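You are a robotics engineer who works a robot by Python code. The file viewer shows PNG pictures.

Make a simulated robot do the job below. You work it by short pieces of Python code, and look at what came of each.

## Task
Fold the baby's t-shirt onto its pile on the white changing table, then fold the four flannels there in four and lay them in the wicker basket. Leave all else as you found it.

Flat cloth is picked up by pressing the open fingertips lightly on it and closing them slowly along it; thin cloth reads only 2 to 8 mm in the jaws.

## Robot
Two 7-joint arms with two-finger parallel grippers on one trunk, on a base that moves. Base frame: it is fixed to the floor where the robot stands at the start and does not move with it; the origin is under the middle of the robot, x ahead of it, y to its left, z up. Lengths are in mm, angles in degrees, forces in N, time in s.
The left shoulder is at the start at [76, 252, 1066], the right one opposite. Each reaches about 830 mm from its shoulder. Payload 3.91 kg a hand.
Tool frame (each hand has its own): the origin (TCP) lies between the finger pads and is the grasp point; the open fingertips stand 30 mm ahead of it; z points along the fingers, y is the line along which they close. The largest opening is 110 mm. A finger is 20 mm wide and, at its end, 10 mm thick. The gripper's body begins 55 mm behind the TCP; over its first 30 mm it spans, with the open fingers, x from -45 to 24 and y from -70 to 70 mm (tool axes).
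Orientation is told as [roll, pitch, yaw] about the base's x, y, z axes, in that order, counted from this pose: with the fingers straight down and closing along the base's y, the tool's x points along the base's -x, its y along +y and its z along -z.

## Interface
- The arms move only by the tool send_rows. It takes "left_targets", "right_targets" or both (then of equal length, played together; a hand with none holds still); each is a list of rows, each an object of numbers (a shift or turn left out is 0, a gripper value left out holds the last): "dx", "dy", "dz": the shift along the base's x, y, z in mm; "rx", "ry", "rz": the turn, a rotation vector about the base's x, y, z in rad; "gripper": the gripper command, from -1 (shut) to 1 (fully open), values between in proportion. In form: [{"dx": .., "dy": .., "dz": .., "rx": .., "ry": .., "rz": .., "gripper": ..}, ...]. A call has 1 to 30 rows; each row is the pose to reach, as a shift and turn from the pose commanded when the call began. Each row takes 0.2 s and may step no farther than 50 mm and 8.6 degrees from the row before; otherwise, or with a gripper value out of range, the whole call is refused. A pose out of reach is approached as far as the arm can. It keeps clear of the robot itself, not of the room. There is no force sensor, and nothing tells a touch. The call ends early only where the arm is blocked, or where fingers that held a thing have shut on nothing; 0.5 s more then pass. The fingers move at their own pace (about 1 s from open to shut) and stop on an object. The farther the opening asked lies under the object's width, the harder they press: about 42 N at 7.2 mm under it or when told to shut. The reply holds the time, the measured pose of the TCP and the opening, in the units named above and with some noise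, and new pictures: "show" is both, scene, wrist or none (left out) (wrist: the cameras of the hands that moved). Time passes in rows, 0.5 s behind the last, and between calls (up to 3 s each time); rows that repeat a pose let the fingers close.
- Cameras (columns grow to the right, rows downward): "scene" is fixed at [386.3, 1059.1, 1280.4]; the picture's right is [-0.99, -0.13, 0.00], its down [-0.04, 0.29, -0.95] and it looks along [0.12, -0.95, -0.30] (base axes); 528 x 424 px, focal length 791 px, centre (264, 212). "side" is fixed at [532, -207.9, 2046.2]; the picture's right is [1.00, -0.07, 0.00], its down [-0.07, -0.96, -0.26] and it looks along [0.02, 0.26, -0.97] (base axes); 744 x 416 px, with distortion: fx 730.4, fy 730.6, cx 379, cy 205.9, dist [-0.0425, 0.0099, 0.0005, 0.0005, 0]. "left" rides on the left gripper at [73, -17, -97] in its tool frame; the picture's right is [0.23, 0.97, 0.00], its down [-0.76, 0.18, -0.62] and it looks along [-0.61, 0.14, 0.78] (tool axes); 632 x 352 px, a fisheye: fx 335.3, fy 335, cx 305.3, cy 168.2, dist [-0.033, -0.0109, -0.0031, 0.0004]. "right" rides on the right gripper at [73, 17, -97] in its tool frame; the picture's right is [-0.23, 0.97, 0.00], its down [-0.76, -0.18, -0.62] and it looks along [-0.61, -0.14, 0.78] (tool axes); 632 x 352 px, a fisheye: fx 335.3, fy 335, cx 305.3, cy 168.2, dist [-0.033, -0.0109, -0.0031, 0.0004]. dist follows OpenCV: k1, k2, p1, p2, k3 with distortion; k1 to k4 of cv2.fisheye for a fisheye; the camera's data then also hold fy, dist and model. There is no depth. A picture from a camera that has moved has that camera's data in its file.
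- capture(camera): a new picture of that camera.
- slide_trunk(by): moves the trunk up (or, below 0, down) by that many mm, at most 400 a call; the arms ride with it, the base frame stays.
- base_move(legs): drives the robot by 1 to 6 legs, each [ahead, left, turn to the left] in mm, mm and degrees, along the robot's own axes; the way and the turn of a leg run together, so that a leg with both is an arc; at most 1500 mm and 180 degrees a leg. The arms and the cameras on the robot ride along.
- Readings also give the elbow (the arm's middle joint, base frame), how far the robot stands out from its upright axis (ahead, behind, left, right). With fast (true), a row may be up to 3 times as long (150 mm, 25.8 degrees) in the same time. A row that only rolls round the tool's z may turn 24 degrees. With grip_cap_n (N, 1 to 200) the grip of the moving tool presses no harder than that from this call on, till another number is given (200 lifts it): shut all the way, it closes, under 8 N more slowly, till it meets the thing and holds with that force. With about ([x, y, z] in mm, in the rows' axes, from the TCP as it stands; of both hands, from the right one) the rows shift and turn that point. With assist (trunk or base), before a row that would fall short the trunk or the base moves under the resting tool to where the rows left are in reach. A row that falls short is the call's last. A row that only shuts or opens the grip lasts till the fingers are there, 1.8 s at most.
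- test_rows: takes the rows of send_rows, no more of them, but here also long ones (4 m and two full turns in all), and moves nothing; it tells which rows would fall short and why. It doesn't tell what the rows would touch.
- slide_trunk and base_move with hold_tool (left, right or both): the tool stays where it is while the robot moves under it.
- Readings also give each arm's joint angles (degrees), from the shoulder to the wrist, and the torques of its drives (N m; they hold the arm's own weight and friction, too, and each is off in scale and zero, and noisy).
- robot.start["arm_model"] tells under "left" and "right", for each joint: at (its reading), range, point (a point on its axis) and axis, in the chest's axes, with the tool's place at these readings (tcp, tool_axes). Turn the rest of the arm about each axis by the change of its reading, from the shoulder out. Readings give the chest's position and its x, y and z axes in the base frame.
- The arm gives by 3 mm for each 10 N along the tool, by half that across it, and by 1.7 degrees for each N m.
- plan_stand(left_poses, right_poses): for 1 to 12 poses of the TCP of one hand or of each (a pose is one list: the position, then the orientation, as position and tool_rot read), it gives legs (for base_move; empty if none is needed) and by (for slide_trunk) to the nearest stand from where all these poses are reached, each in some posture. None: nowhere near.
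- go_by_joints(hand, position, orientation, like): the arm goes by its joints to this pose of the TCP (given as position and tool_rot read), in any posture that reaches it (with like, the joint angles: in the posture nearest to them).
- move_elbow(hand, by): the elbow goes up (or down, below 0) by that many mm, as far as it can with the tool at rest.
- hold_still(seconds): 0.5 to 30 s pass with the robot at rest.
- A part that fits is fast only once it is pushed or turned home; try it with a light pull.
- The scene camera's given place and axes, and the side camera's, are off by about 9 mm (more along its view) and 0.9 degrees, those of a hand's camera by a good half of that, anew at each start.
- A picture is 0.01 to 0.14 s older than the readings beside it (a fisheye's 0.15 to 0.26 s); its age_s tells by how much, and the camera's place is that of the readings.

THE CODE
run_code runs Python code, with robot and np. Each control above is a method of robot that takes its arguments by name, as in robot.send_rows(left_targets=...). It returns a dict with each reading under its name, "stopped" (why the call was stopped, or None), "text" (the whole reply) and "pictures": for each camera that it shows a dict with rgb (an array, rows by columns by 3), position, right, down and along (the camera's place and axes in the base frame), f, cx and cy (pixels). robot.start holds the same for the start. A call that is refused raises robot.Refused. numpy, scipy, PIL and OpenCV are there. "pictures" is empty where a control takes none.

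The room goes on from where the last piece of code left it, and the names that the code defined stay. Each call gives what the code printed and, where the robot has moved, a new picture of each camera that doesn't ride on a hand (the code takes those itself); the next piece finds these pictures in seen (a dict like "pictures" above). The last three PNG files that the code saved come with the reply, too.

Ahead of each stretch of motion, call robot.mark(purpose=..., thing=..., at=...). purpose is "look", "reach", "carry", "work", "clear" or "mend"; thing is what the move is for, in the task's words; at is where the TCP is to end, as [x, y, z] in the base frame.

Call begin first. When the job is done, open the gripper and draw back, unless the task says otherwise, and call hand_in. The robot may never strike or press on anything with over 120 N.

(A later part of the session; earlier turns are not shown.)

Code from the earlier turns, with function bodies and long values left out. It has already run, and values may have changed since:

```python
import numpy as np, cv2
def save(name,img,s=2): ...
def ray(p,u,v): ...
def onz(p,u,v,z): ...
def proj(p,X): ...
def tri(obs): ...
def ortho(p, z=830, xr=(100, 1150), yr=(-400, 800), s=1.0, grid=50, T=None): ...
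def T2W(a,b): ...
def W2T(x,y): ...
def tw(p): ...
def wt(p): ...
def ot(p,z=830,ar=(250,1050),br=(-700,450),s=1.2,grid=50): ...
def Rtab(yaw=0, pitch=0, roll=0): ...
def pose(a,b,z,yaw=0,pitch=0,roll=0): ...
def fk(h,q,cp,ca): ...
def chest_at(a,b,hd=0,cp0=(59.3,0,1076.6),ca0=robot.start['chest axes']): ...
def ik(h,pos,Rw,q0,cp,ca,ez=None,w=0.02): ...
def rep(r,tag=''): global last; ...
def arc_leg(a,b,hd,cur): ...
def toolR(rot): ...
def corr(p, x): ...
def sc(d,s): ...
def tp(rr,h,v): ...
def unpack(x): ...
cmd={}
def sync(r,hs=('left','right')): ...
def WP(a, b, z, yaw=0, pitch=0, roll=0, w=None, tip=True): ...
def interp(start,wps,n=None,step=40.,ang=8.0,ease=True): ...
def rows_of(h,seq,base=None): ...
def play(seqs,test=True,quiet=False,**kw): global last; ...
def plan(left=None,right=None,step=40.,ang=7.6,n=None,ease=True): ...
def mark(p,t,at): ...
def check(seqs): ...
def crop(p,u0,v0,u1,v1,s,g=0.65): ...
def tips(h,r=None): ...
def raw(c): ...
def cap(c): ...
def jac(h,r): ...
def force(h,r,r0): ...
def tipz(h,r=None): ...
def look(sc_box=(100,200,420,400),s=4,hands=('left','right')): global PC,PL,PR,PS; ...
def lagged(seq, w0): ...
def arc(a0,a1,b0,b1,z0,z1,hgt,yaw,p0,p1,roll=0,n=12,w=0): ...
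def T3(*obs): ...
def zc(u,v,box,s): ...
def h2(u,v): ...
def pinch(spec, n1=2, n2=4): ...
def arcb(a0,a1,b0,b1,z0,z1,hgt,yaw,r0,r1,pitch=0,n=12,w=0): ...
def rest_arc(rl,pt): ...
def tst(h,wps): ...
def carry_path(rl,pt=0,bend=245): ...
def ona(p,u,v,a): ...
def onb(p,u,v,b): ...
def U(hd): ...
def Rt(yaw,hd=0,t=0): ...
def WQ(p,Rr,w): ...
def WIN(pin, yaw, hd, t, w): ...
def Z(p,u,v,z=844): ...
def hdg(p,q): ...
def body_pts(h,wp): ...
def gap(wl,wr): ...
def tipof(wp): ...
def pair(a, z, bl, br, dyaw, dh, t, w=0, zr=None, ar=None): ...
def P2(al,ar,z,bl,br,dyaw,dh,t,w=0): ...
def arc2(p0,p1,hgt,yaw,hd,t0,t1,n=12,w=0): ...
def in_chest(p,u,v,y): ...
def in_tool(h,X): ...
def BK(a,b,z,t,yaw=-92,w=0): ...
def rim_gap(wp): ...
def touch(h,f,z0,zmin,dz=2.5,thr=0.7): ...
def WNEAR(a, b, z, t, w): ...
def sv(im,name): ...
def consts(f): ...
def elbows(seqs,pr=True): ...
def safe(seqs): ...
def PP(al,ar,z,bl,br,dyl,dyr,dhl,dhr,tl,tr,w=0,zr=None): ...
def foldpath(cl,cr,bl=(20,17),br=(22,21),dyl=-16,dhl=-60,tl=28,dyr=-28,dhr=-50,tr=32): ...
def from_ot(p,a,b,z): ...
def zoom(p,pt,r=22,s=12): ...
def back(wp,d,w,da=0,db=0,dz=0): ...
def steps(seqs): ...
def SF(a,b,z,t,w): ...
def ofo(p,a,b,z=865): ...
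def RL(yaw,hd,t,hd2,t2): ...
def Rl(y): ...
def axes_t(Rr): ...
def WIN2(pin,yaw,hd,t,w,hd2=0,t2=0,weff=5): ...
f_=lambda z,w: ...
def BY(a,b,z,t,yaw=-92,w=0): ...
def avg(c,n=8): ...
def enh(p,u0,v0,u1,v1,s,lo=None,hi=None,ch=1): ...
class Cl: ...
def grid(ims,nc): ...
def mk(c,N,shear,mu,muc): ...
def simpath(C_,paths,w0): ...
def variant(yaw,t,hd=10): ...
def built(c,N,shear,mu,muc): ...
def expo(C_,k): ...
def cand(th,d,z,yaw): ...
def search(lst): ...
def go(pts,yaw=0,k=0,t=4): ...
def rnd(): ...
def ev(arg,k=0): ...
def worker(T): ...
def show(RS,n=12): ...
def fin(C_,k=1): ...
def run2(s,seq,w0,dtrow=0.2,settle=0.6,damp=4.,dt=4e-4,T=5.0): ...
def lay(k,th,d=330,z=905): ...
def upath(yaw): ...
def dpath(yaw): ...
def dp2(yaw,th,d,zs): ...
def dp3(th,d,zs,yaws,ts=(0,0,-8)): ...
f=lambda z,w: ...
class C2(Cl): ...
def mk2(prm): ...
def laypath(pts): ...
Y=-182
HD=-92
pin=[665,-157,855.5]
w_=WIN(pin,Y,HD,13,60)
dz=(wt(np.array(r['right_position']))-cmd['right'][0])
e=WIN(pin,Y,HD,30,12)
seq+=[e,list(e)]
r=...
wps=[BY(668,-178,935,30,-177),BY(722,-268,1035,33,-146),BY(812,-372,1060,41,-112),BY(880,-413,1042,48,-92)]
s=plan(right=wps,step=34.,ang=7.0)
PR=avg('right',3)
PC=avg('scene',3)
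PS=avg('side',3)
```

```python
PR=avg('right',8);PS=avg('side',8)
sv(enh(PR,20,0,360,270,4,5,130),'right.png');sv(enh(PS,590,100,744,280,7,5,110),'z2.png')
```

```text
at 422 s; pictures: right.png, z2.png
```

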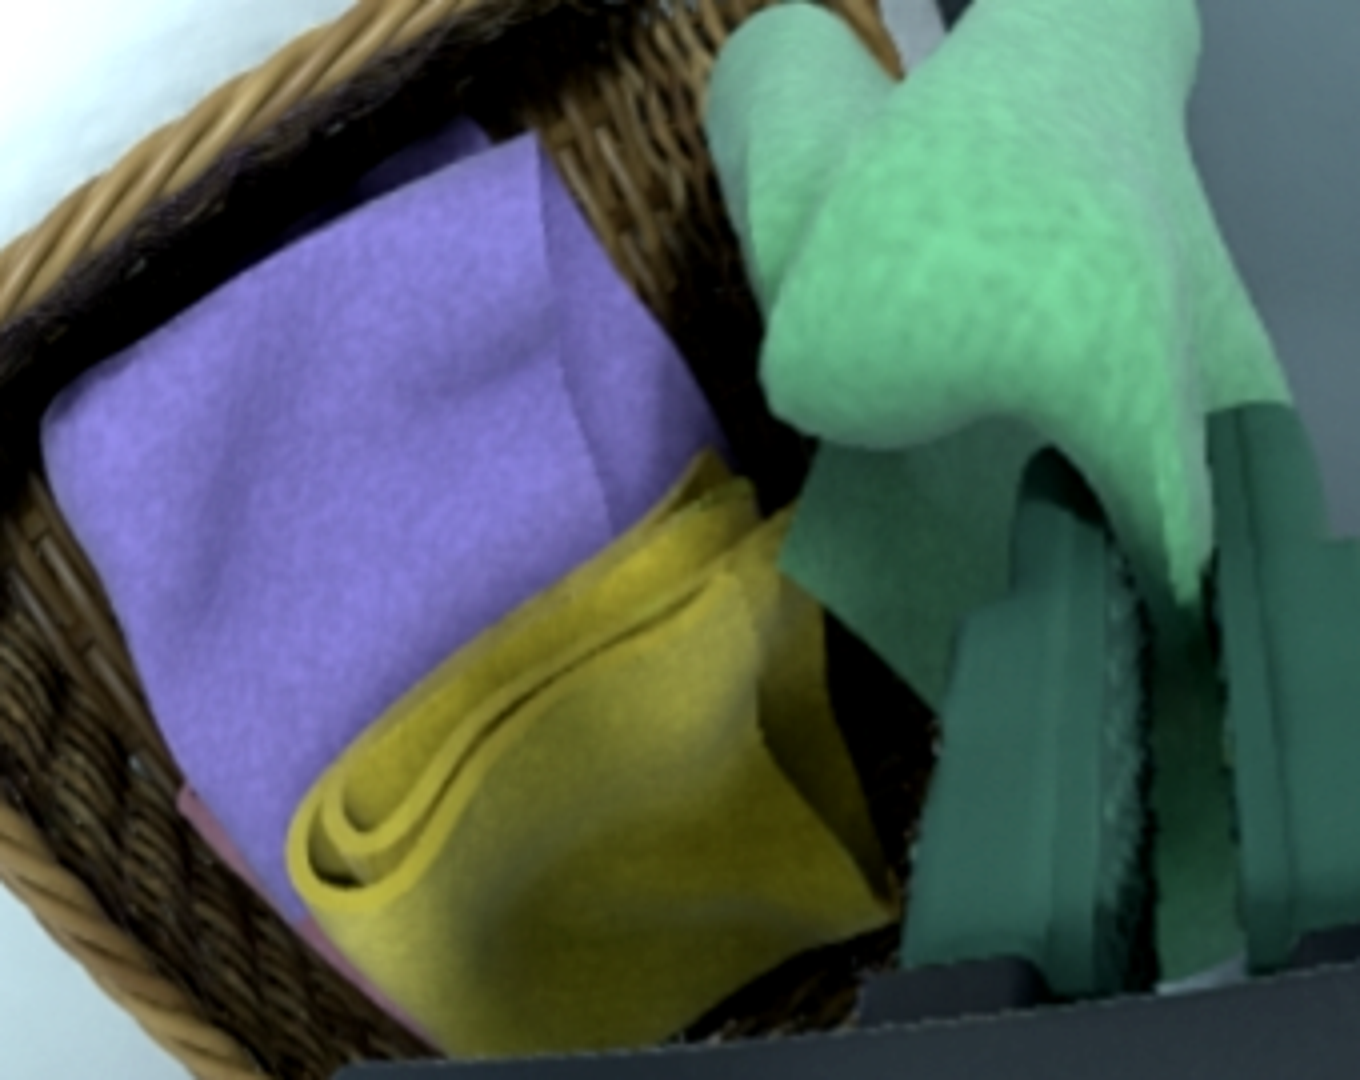

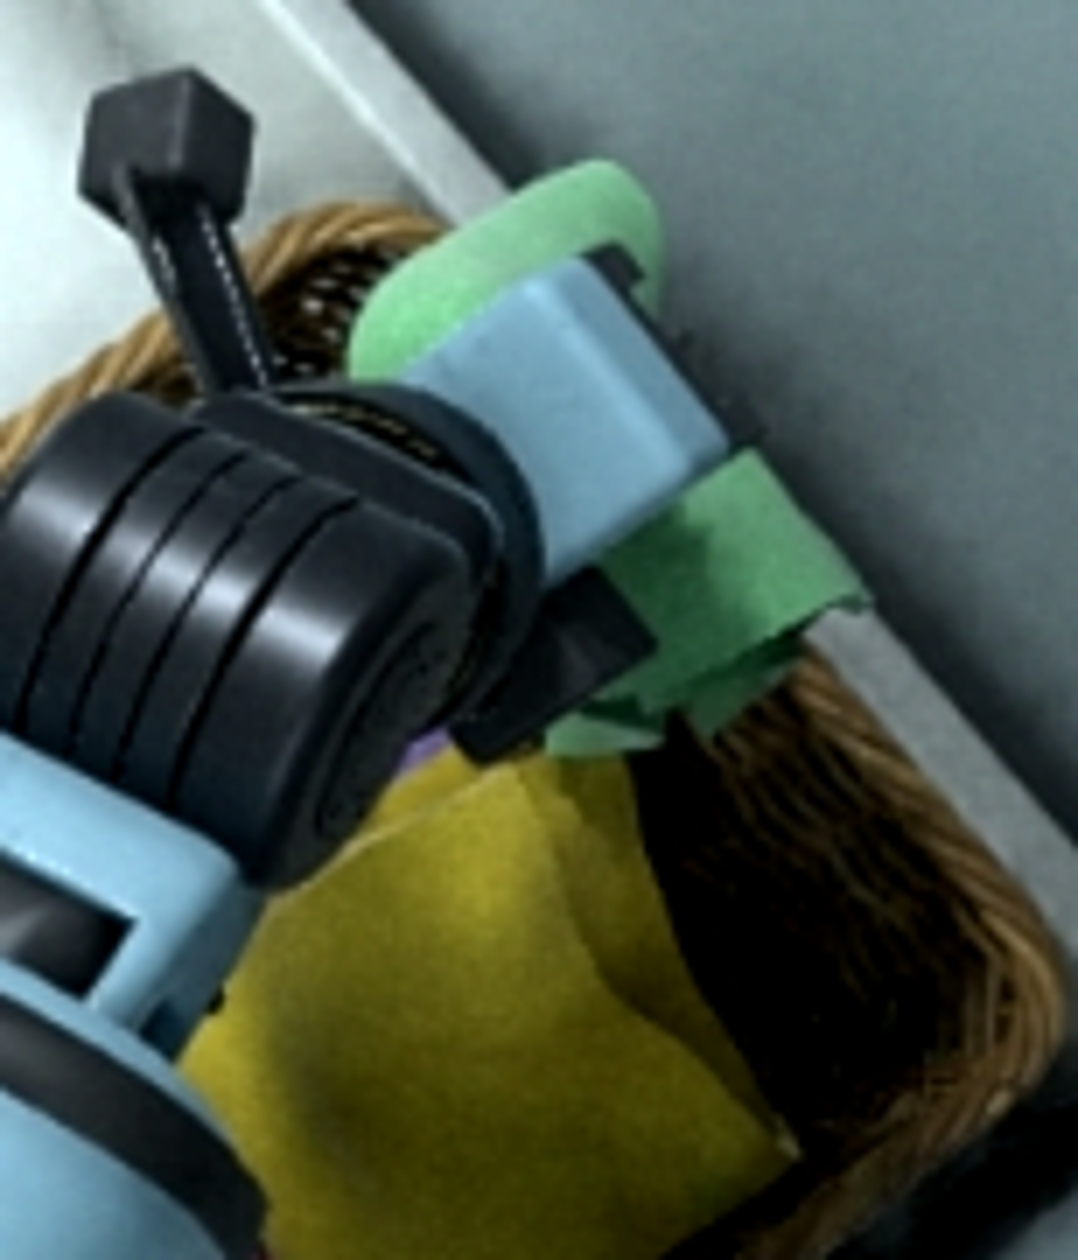

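```python
R4=lambda u,v:(PR,*zc(u,v,(20,0),4));S7=lambda u,v:(PS,*zc(u,v,(590,100),7))
print('yellow top far-left');T3(R4(725,572),S7(520,768))
print('yellow top far-right');T3(R4(895,912),S7(800,1158))
print('green low corner');T3(R4(780,565),S7(705,738))
print('green nose left');T3(R4(770,400),S7(352,370))
for nm,(u,v) in {'gcorner':(780,565),'gleft end':(712,90),'gleft end2':(800,5)}.items():
    print(nm,[wt(onz(*R4(u,v),z)).round().tolist() for z in (940,955,970,985)])
for nm,(u,v) in {'g1':(705,738),'g2':(873,603),'gfar':(600,160),'g3':(660,230),'gn':(550,750)}.items():
    print(nm,[wt(onz(*S7(u,v),z)).round().tolist() for z in (955,985,1015,1045)])
for nm,(u,v) in {'pur far-left':(535,133),'pur near-left':(45,425),'y nose':(320,905),'y mid':(540,690),'y low far':(710,452)}.items():
    print(nm,[wt(onz(*R4(u,v),z)).round().tolist() for z in (875,890,905,920)])
```

```text
yellow top far-left
[ 879.4 -464.4  900.8] [2.0, 2.0]
yellow top far-right
[ 873.3 -571.8  898.9] [1.3, 1.3]
green low corner
[ 907.9 -481.4  894.2] [15.6, 15.6]
green nose left
[ 843.8 -377.8 1037.5] [1.2, 1.2]
gcorner [[874.0, -448.0, 940.0], [868.0, -439.0, 955.0], [862.0, -430.0, 970.0], [857.0, -422.0, 985.0]]
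gleft end [[899.0, -368.0, 940.0], [891.0, -365.0, 955.0], [883.0, -363.0, 970.0], [876.0, -360.0, 985.0]]
gleft end2 [[920.0, -361.0, 940.0], [911.0, -359.0, 955.0], [901.0, -357.0, 970.0], [892.0, -355.0, 985.0]]
g1 [[894.0, -483.0, 955.0], [879.0, -482.0, 985.0], [864.0, -481.0, 1015.0], [849.0, -481.0, 1045.0]]
g2 [[946.0, -481.0, 955.0], [930.0, -480.0, 985.0], [913.0, -480.0, 1015.0], [897.0, -479.0, 1045.0]]
gfar [[966.0, -366.0, 955.0], [949.0, -368.0, 985.0], [932.0, -371.0, 1015.0], [915.0, -373.0, 1045.0]]
g3 [[966.0, -387.0, 955.0], [949.0, -388.0, 985.0], [932.0, -390.0, 1015.0], [915.0, -392.0, 1045.0]]
gn [[864.0, -465.0, 955.0], [850.0, -465.0, 985.0], [836.0, -464.0, 1015.0], [821.0, -464.0, 1045.0]]
pur far-left [[892.0, -368.0, 875.0], [886.0, -366.0, 890.0], [881.0, -364.0, 905.0], [876.0, -362.0, 920.0]]
pur near-left [[778.0, -358.0, 875.0], [780.0, -357.0, 890.0], [781.0, -355.0, 905.0], [782.0, -354.0, 920.0]]
y nose [[766.0, -474.0, 875.0], [768.0, -466.0, 890.0], [770.0, -458.0, 905.0], [772.0, -450.0, 920.0]]
y mid [[835.0, -471.0, 875.0], [833.0, -463.0, 890.0], [831.0, -455.0, 905.0], [829.0, -447.0, 920.0]]
y low far [[896.0, -451.0, 875.0], [891.0, -444.0, 890.0], [885.0, -438.0, 905.0], [879.0, -431.0, 920.0]]
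at 422 s; pictures: none, as the robot has not moved
```

```python
wps=[BY(912,-417,1015,50),BY(920,-418,984,50),BY(919,-418,959,50),BY(890,-417,951,47),BY(855,-415,945,42),BY(828,-414,931,33),BY(810,-413,915,25),BY(798,-413,903,18)]
s=plan(right=wps,step=17.,ang=5.);steps(s);safe(s);check(s);print([rim_gap(w) for w in s['right']])
assert min(rim_gap(w) for w in s['right'])>=8
play(s)
PR=avg('right',5);PS=avg('side',5)
sv(crop(PR,0,0,632,352,2,0.65),'right.png');sv(enh(PS,540,110,744,330,5,5,110),'z2.png')
```

```text
right 15 max step 21.3 ang 5.0
right 15 err 0.0 q [136, 64, -102, 83, -91, 75, -66] elbow b -507.0 -482.0 z 1093.0 end [ 434. -495. 1100.]
every row is in reach
[105, 91, 77, 61, 44, 29, 33, 45, 37, 32, 32, 34, 35, 36, 36]
 t=426.0 stop=None
  left: T[624.5, 252.4, 1039.0] w=24.3 q=[140, 50, -85, 107, -66, 92, -32] el=[438, 530, 1142] tq=[21.13, -2.04, 9.33, -1.94, 0.1, -0.12]
  right: T[789.8, -412.0, 931.9] w=8.7 q=[137, 64, -103, 83, -91, 74, -66] el=[435, -495, 1103] tq=[13.46, -2.1, 6.81, -0.69, -0.07, -0.01]
at 427 s; pictures: scene, side, right.png, z2.png
```

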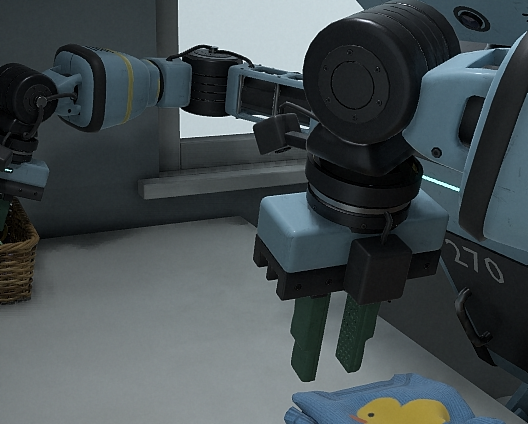

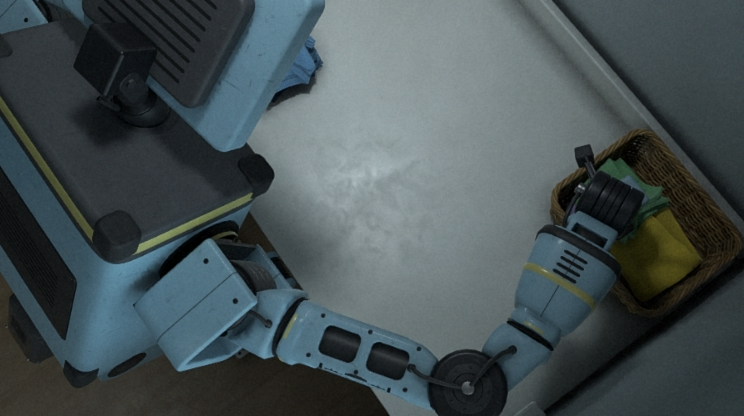

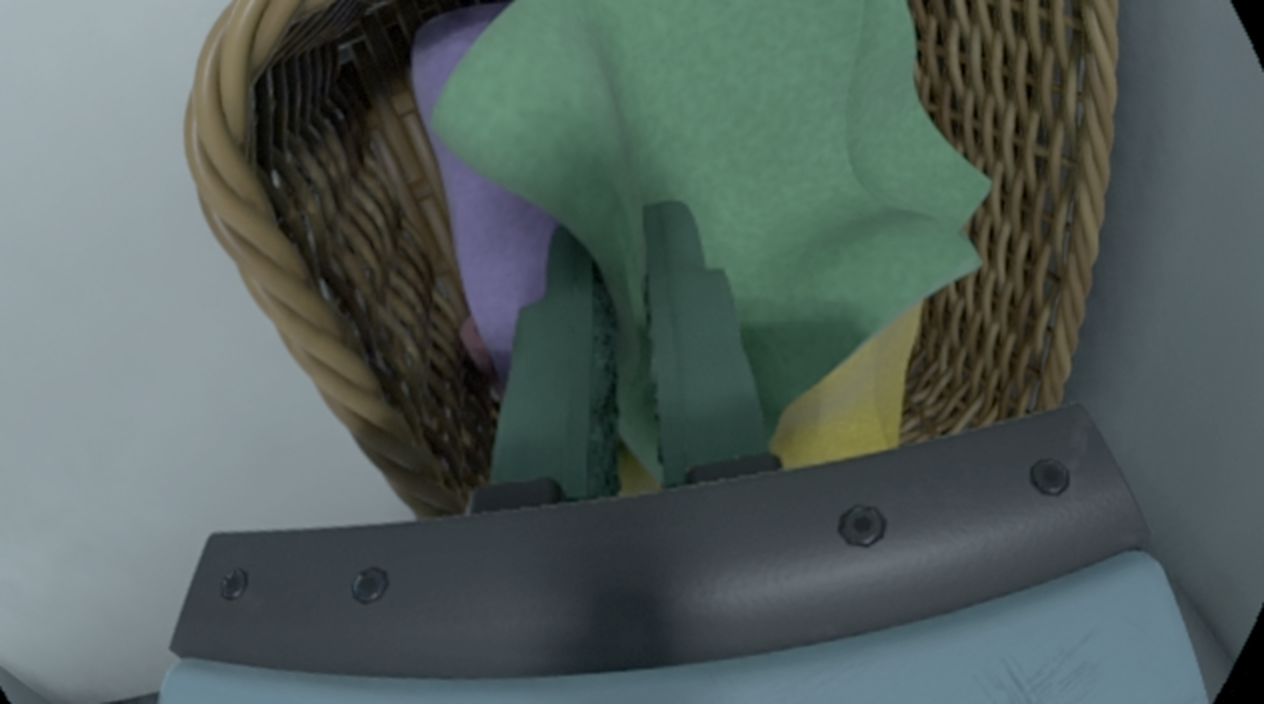

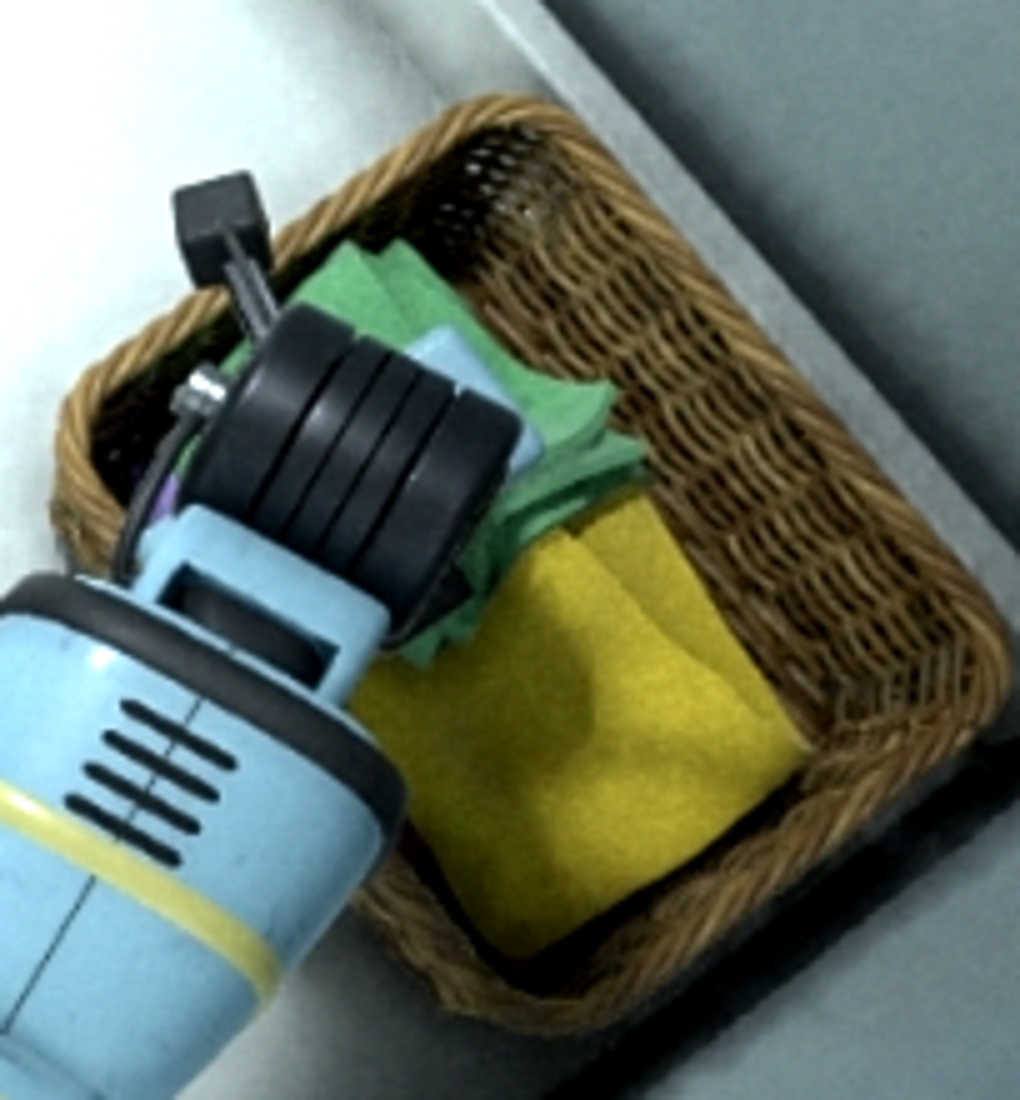

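```python
PR=avg('right',10);PS=avg('side',14)
sv(enh(PR,330,40,520,240,6,30,140),'right.png');sv(enh(PS,610,170,690,255,13,15,105),'z2.png')
S5=lambda u,v:(PS,*zc(u,v,(540,110),5))
print('layer3');T3((PR,*h2(990,185)),S5(612,383))
print('top');T3((PR,*h2(980,262)),S5(648,445))
```

```text
layer3
[ 901.7 -432.9  908.9] [1.0, 1.0]
top
[ 896.1 -455.8  911.8] [0.9, 0.9]
at 433 s; pictures: right.png, z2.png
```

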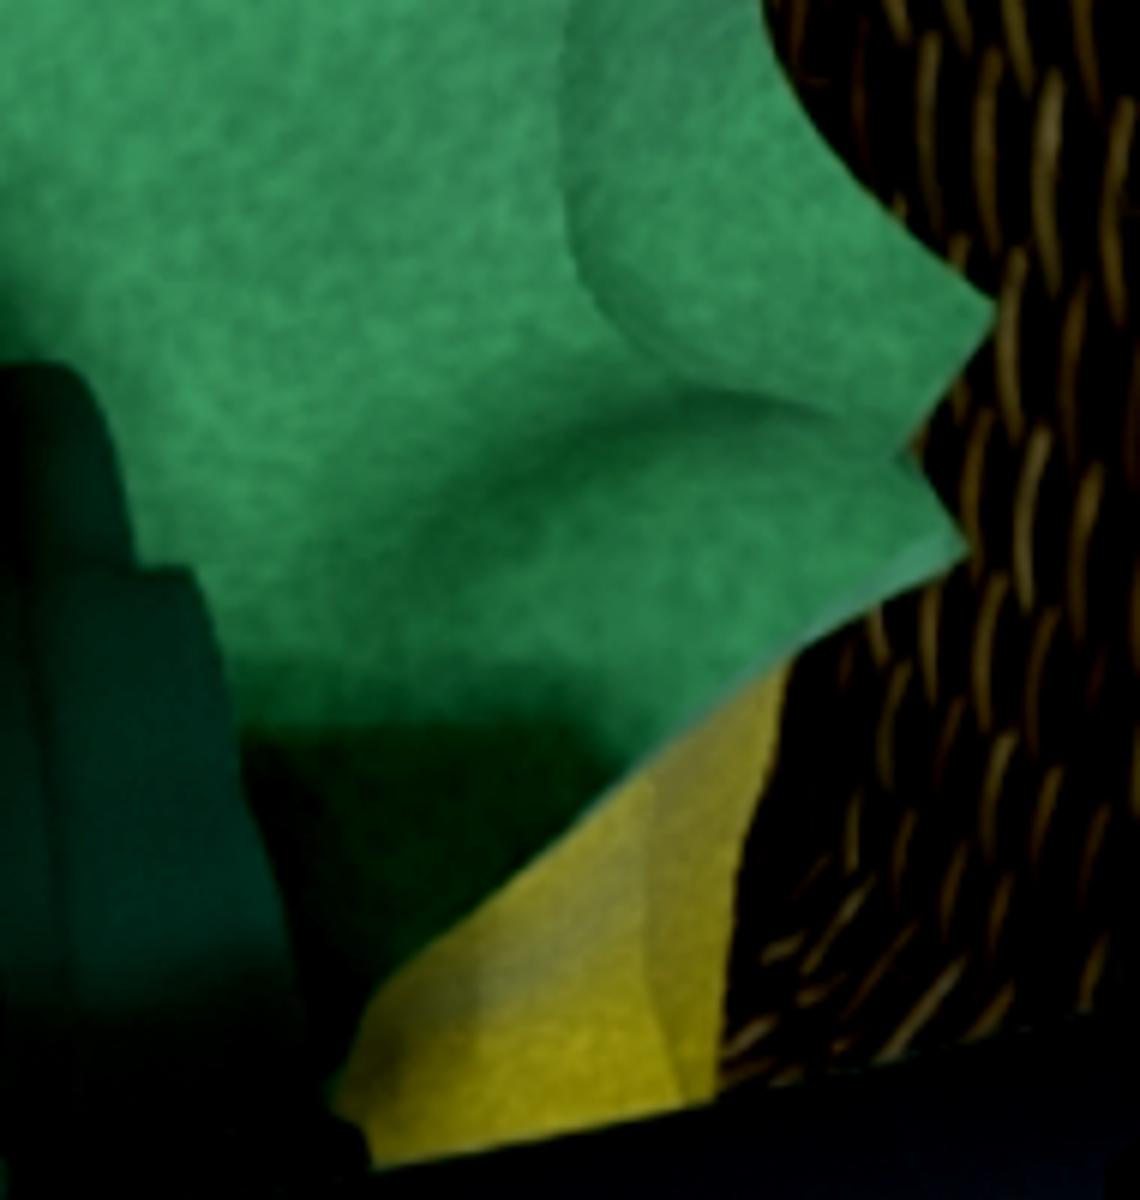

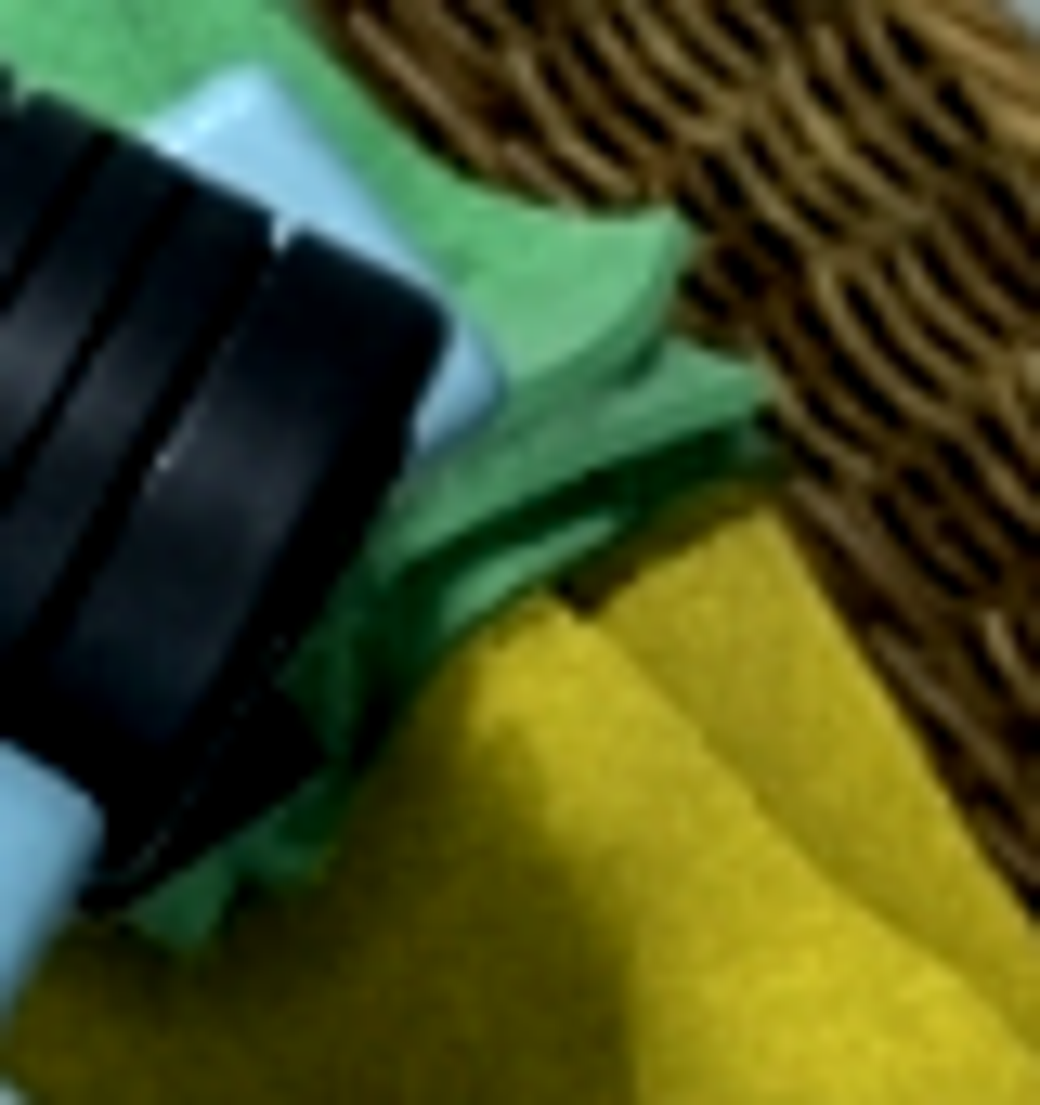

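```python
import cv2
ims_=[cap('side')['rgb'].astype(np.float32) for _ in range(30)];A_=np.mean(ims_,0)
c=A_[190:235,630:680];c=cv2.resize(c,None,fx=22,fy=22,interpolation=cv2.INTER_LANCZOS4)
c=c+1.0*(c-cv2.GaussianBlur(c,(0,0),25))
sv((np.clip((c-8)/95,0,1)**0.7*255).astype(np.uint8),'z2.png')
for nm,(u,v) in {'lump end':(612,520),'lump start':(450,610),'Y':(775,445),'ytop':(550,592),'y3':(765,505)}.items():
    print(nm,[wt(onz(PS,*zc(u,v,(610,170),13),z)).round().tolist() for z in (895,905)])
```

```text
lump end [[874.0, -458.0, 895.0], [870.0, -458.0, 905.0]]
lump start [[850.0, -456.0, 895.0], [846.0, -456.0, 905.0]]
Y [[898.0, -463.0, 895.0], [893.0, -463.0, 905.0]]
ytop [[862.0, -461.0, 895.0], [857.0, -461.0, 905.0]]
y3 [[891.0, -468.0, 895.0], [887.0, -468.0, 905.0]]
at 439 s; pictures: z2.png
```

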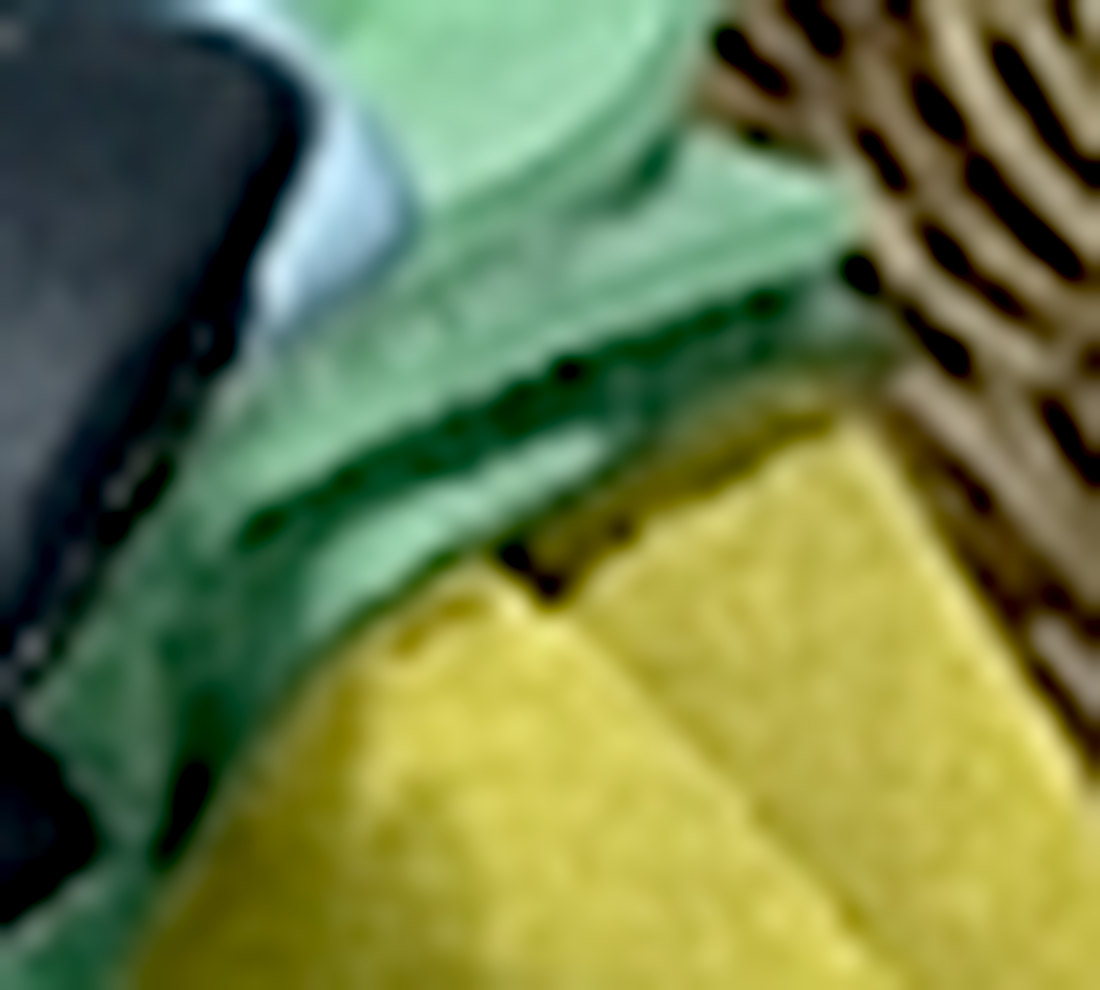

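```python
b=-413
rel=[BK(798,b,902,16),BK(796,b,901,13,w=18),BK(792,b,902,9,w=26),BK(786,b,905,5,w=28),BK(782,b,911,2,w=28),BK(781,b,928,0,w=28),BK(783,b,952,0,w=28)]
up=[BK(784,b,990,0,w=36),BK(775,-400,1030,3,w=50)]
s={'right':rel+interp(rel[-1],up,3)};steps(s);safe(s);print([rim_gap(w) for w in s['right']])
assert min(rim_gap(w) for w in s['right'])>=8
mark('clear','green flannel',up[-1]);play(s)
PR=avg('right',5);PS=avg('side',5)
sv(crop(PR,0,0,632,352,2,0.65),'right.png');sv(enh(PS,540,110,744,330,5,5,110),'z2.png')
```

```text
right 10 max step 28.8 ang 4.0
[37, 28, 23, 18, 15, 15, 29, 50, 76, 96]
 t=442.1 stop=None
  left: T[624.5, 252.5, 1038.8] w=24.3 q=[140, 50, -85, 107, -66, 92, -32] el=[439, 530, 1141] tq=[21.46, -2.26, 9.78, -2.18, 0.17, -0.01]
  right: T[773.8, -400.0, 1059.5] w=50.2 q=[149, 52, -102, 64, -80, 102, -73] el=[472, -449, 1163] tq=[16.02, -5.95, 5.88, -1.45, 0.06, -0.15]
at 442 s; pictures: scene, side, right.png, z2.png
```

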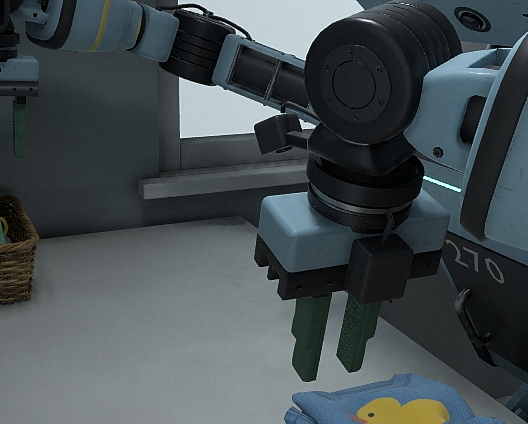

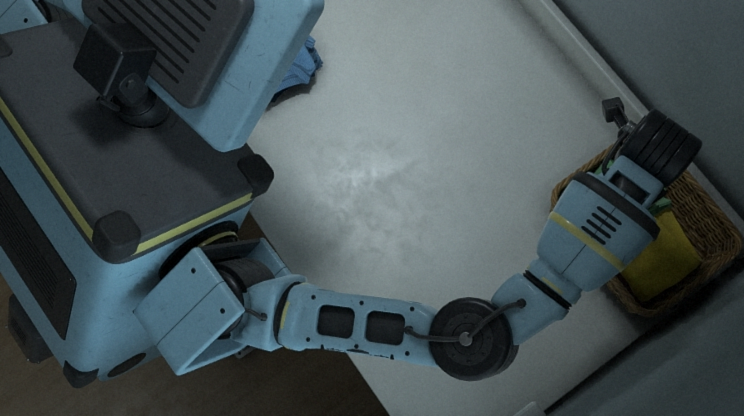

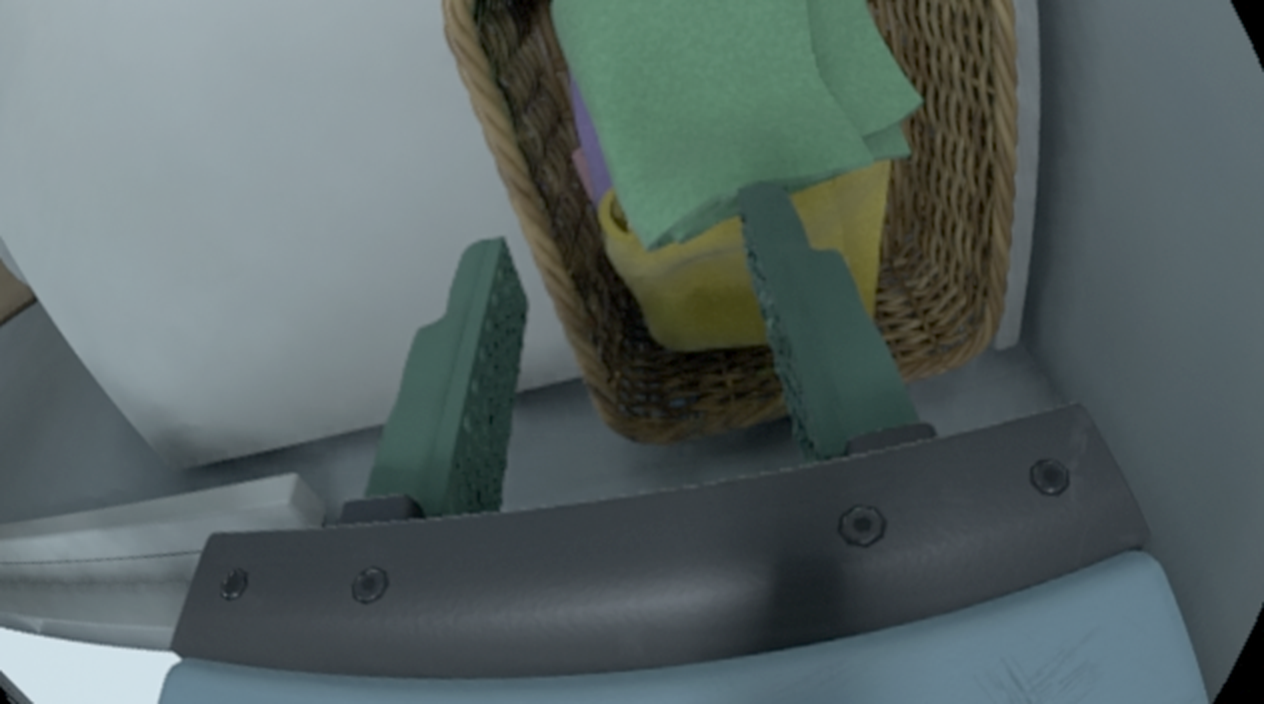

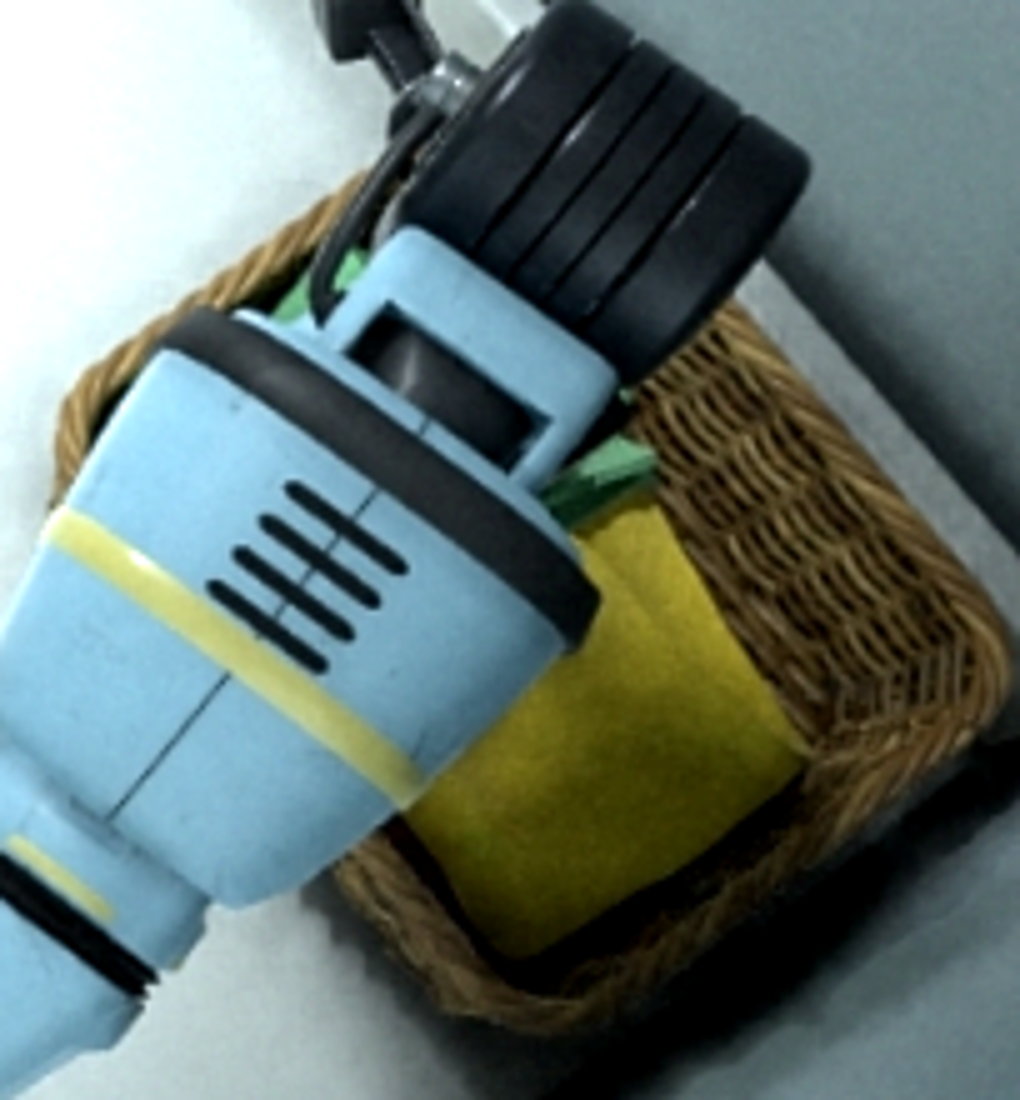

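```python
wr=[WQ((690,-320,1065),Rt(-80,0,8),85),WQ((610,-240,1075),Rt(-62,-30,12),110)]
wl=[WQ((630,262,1075),Rt(90,-90,14),110)]
s=plan(left=wl,right=wr,step=32.);steps(s);safe(s);check(s)
mark('clear','flannels and t-shirt',wr[-1]);play(s)
PR=avg('right',5);PS=avg('side',10);PL=avg('left',4);PC=avg('scene',4)
sv(crop(PR,0,0,632,352,2,0.65),'right.png');sv(crop(PL,0,0,632,352,2,0.7),'left.png');sv(ot(PS,905,(700,970),(-610,-310),3.4),'z2.png')
```

```text
left 8 max step 9.3 ang 0.0
right 8 max step 32.9 ang 5.3
left 8 err 0.0 q [146, 48, -83, 98, -61, 100, -35] elbow b 523.0 530.0 z 1144.0 end [ 437.  523. 1167.]
right 8 err 0.0 q [161, 57, -94, 116, -70, 106, -56] elbow b -484.0 -461.0 z 1165.0 end [ 427. -472. 1192.]
every row is in reach
 t=444.1 stop=None
  left: T[629.7, 269.7, 1105.0] w=109.8 q=[145, 48, -82, 98, -61, 101, -35] el=[437, 522, 1165] tq=[20.47, -2.76, 8.67, -1.79, 0.09, -0.18]
  right: T[604.1, -236.5, 1103.8] w=109.8 q=[159, 57, -93, 116, -71, 107, -55] el=[429, -473, 1189] tq=[10.58, -4.9, 5.99, -3.54, -0.19, -0.07]
at 444 s; pictures: scene, side, right.png, left.png, z2.png
```

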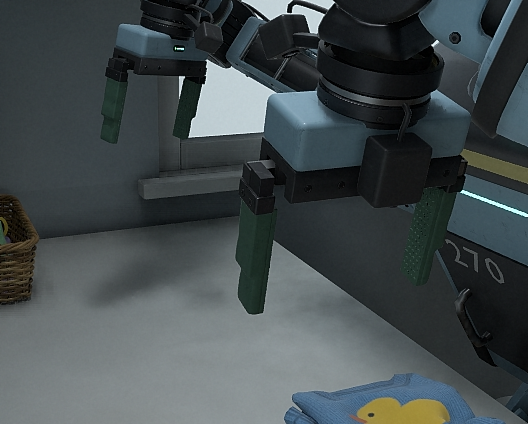

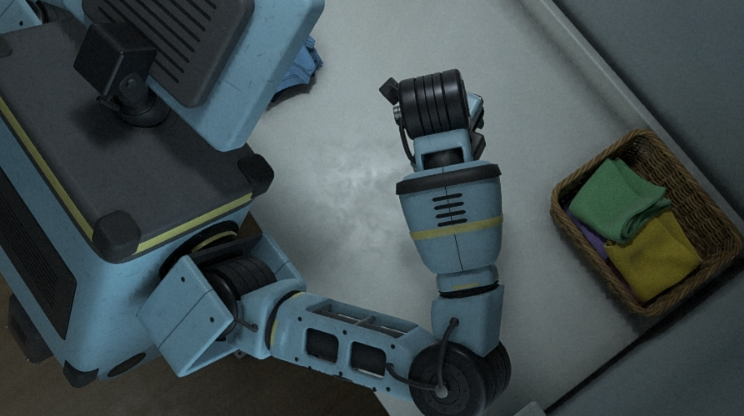

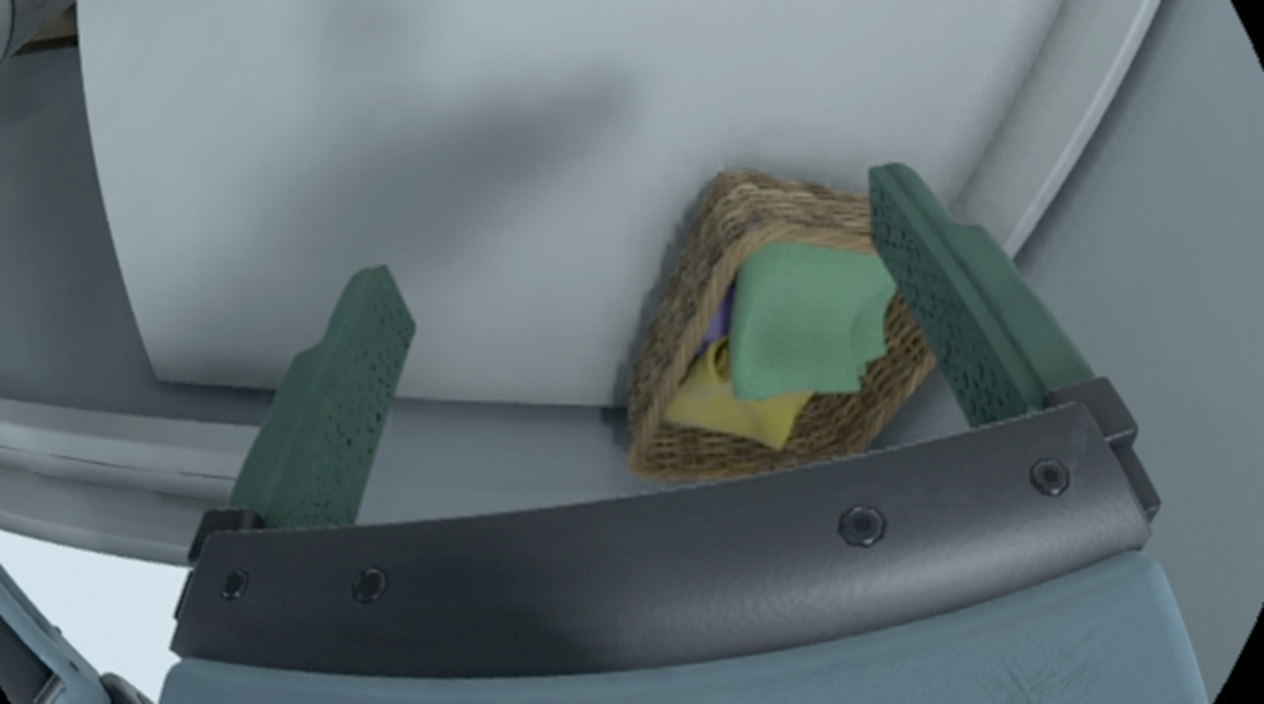

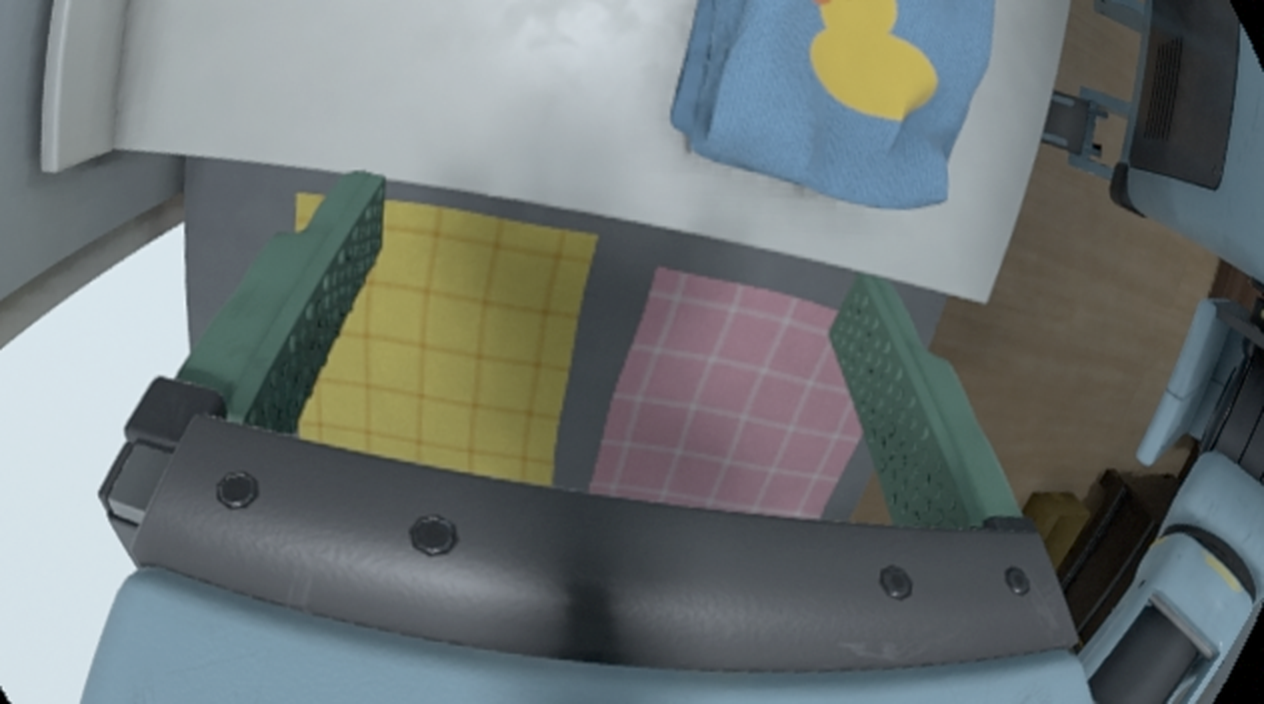

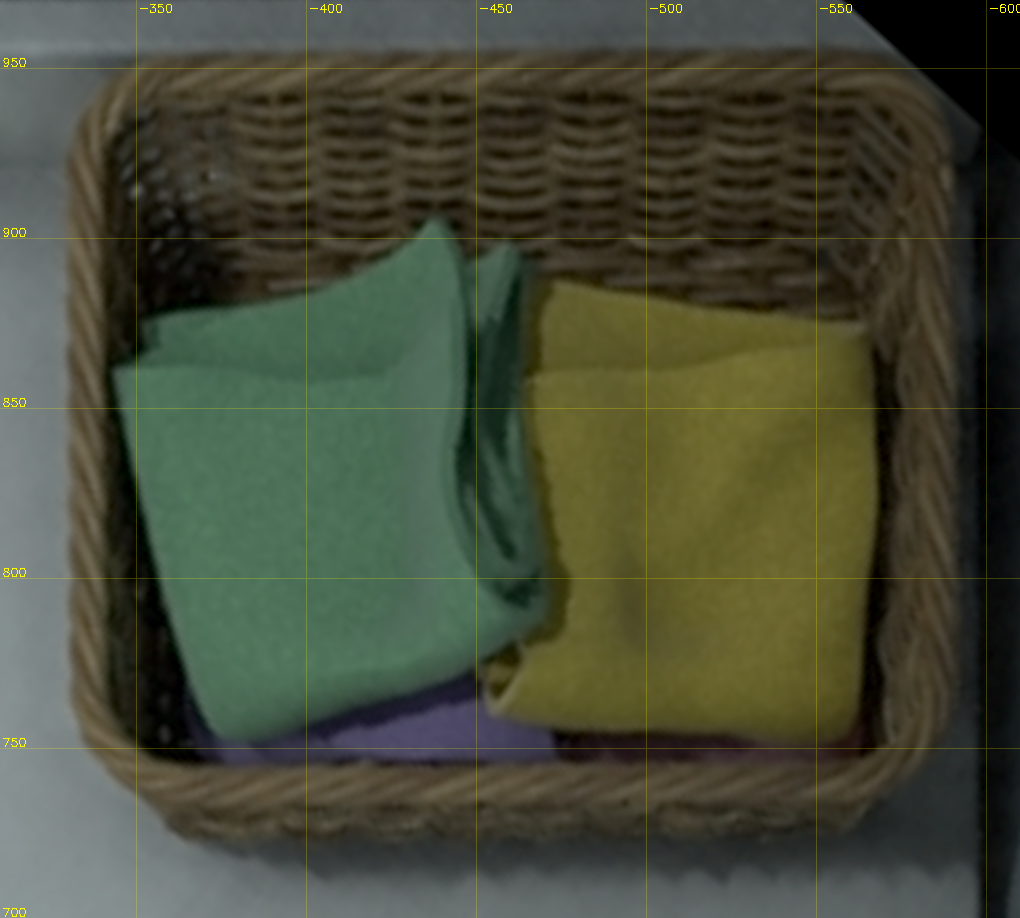

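```python
PR=avg('right',10);PS=avg('side',16)
sv(enh(PR,320,100,470,240,8,25,135),'right.png');sv(enh(PS,560,145,690,260,9,8,105),'z2.png')
st=robot.start['pictures']['side']['rgb'];now_=PS['rgb']
a=crop({'rgb':st},520,100,744,340,2.6,0.7);b=crop({'rgb':now_},520,100,744,340,2.6,0.7)
sv(np.hstack([a,b]),'z1.png')
```

```text
at 444 s; pictures: right.png, z2.png, z1.png
```

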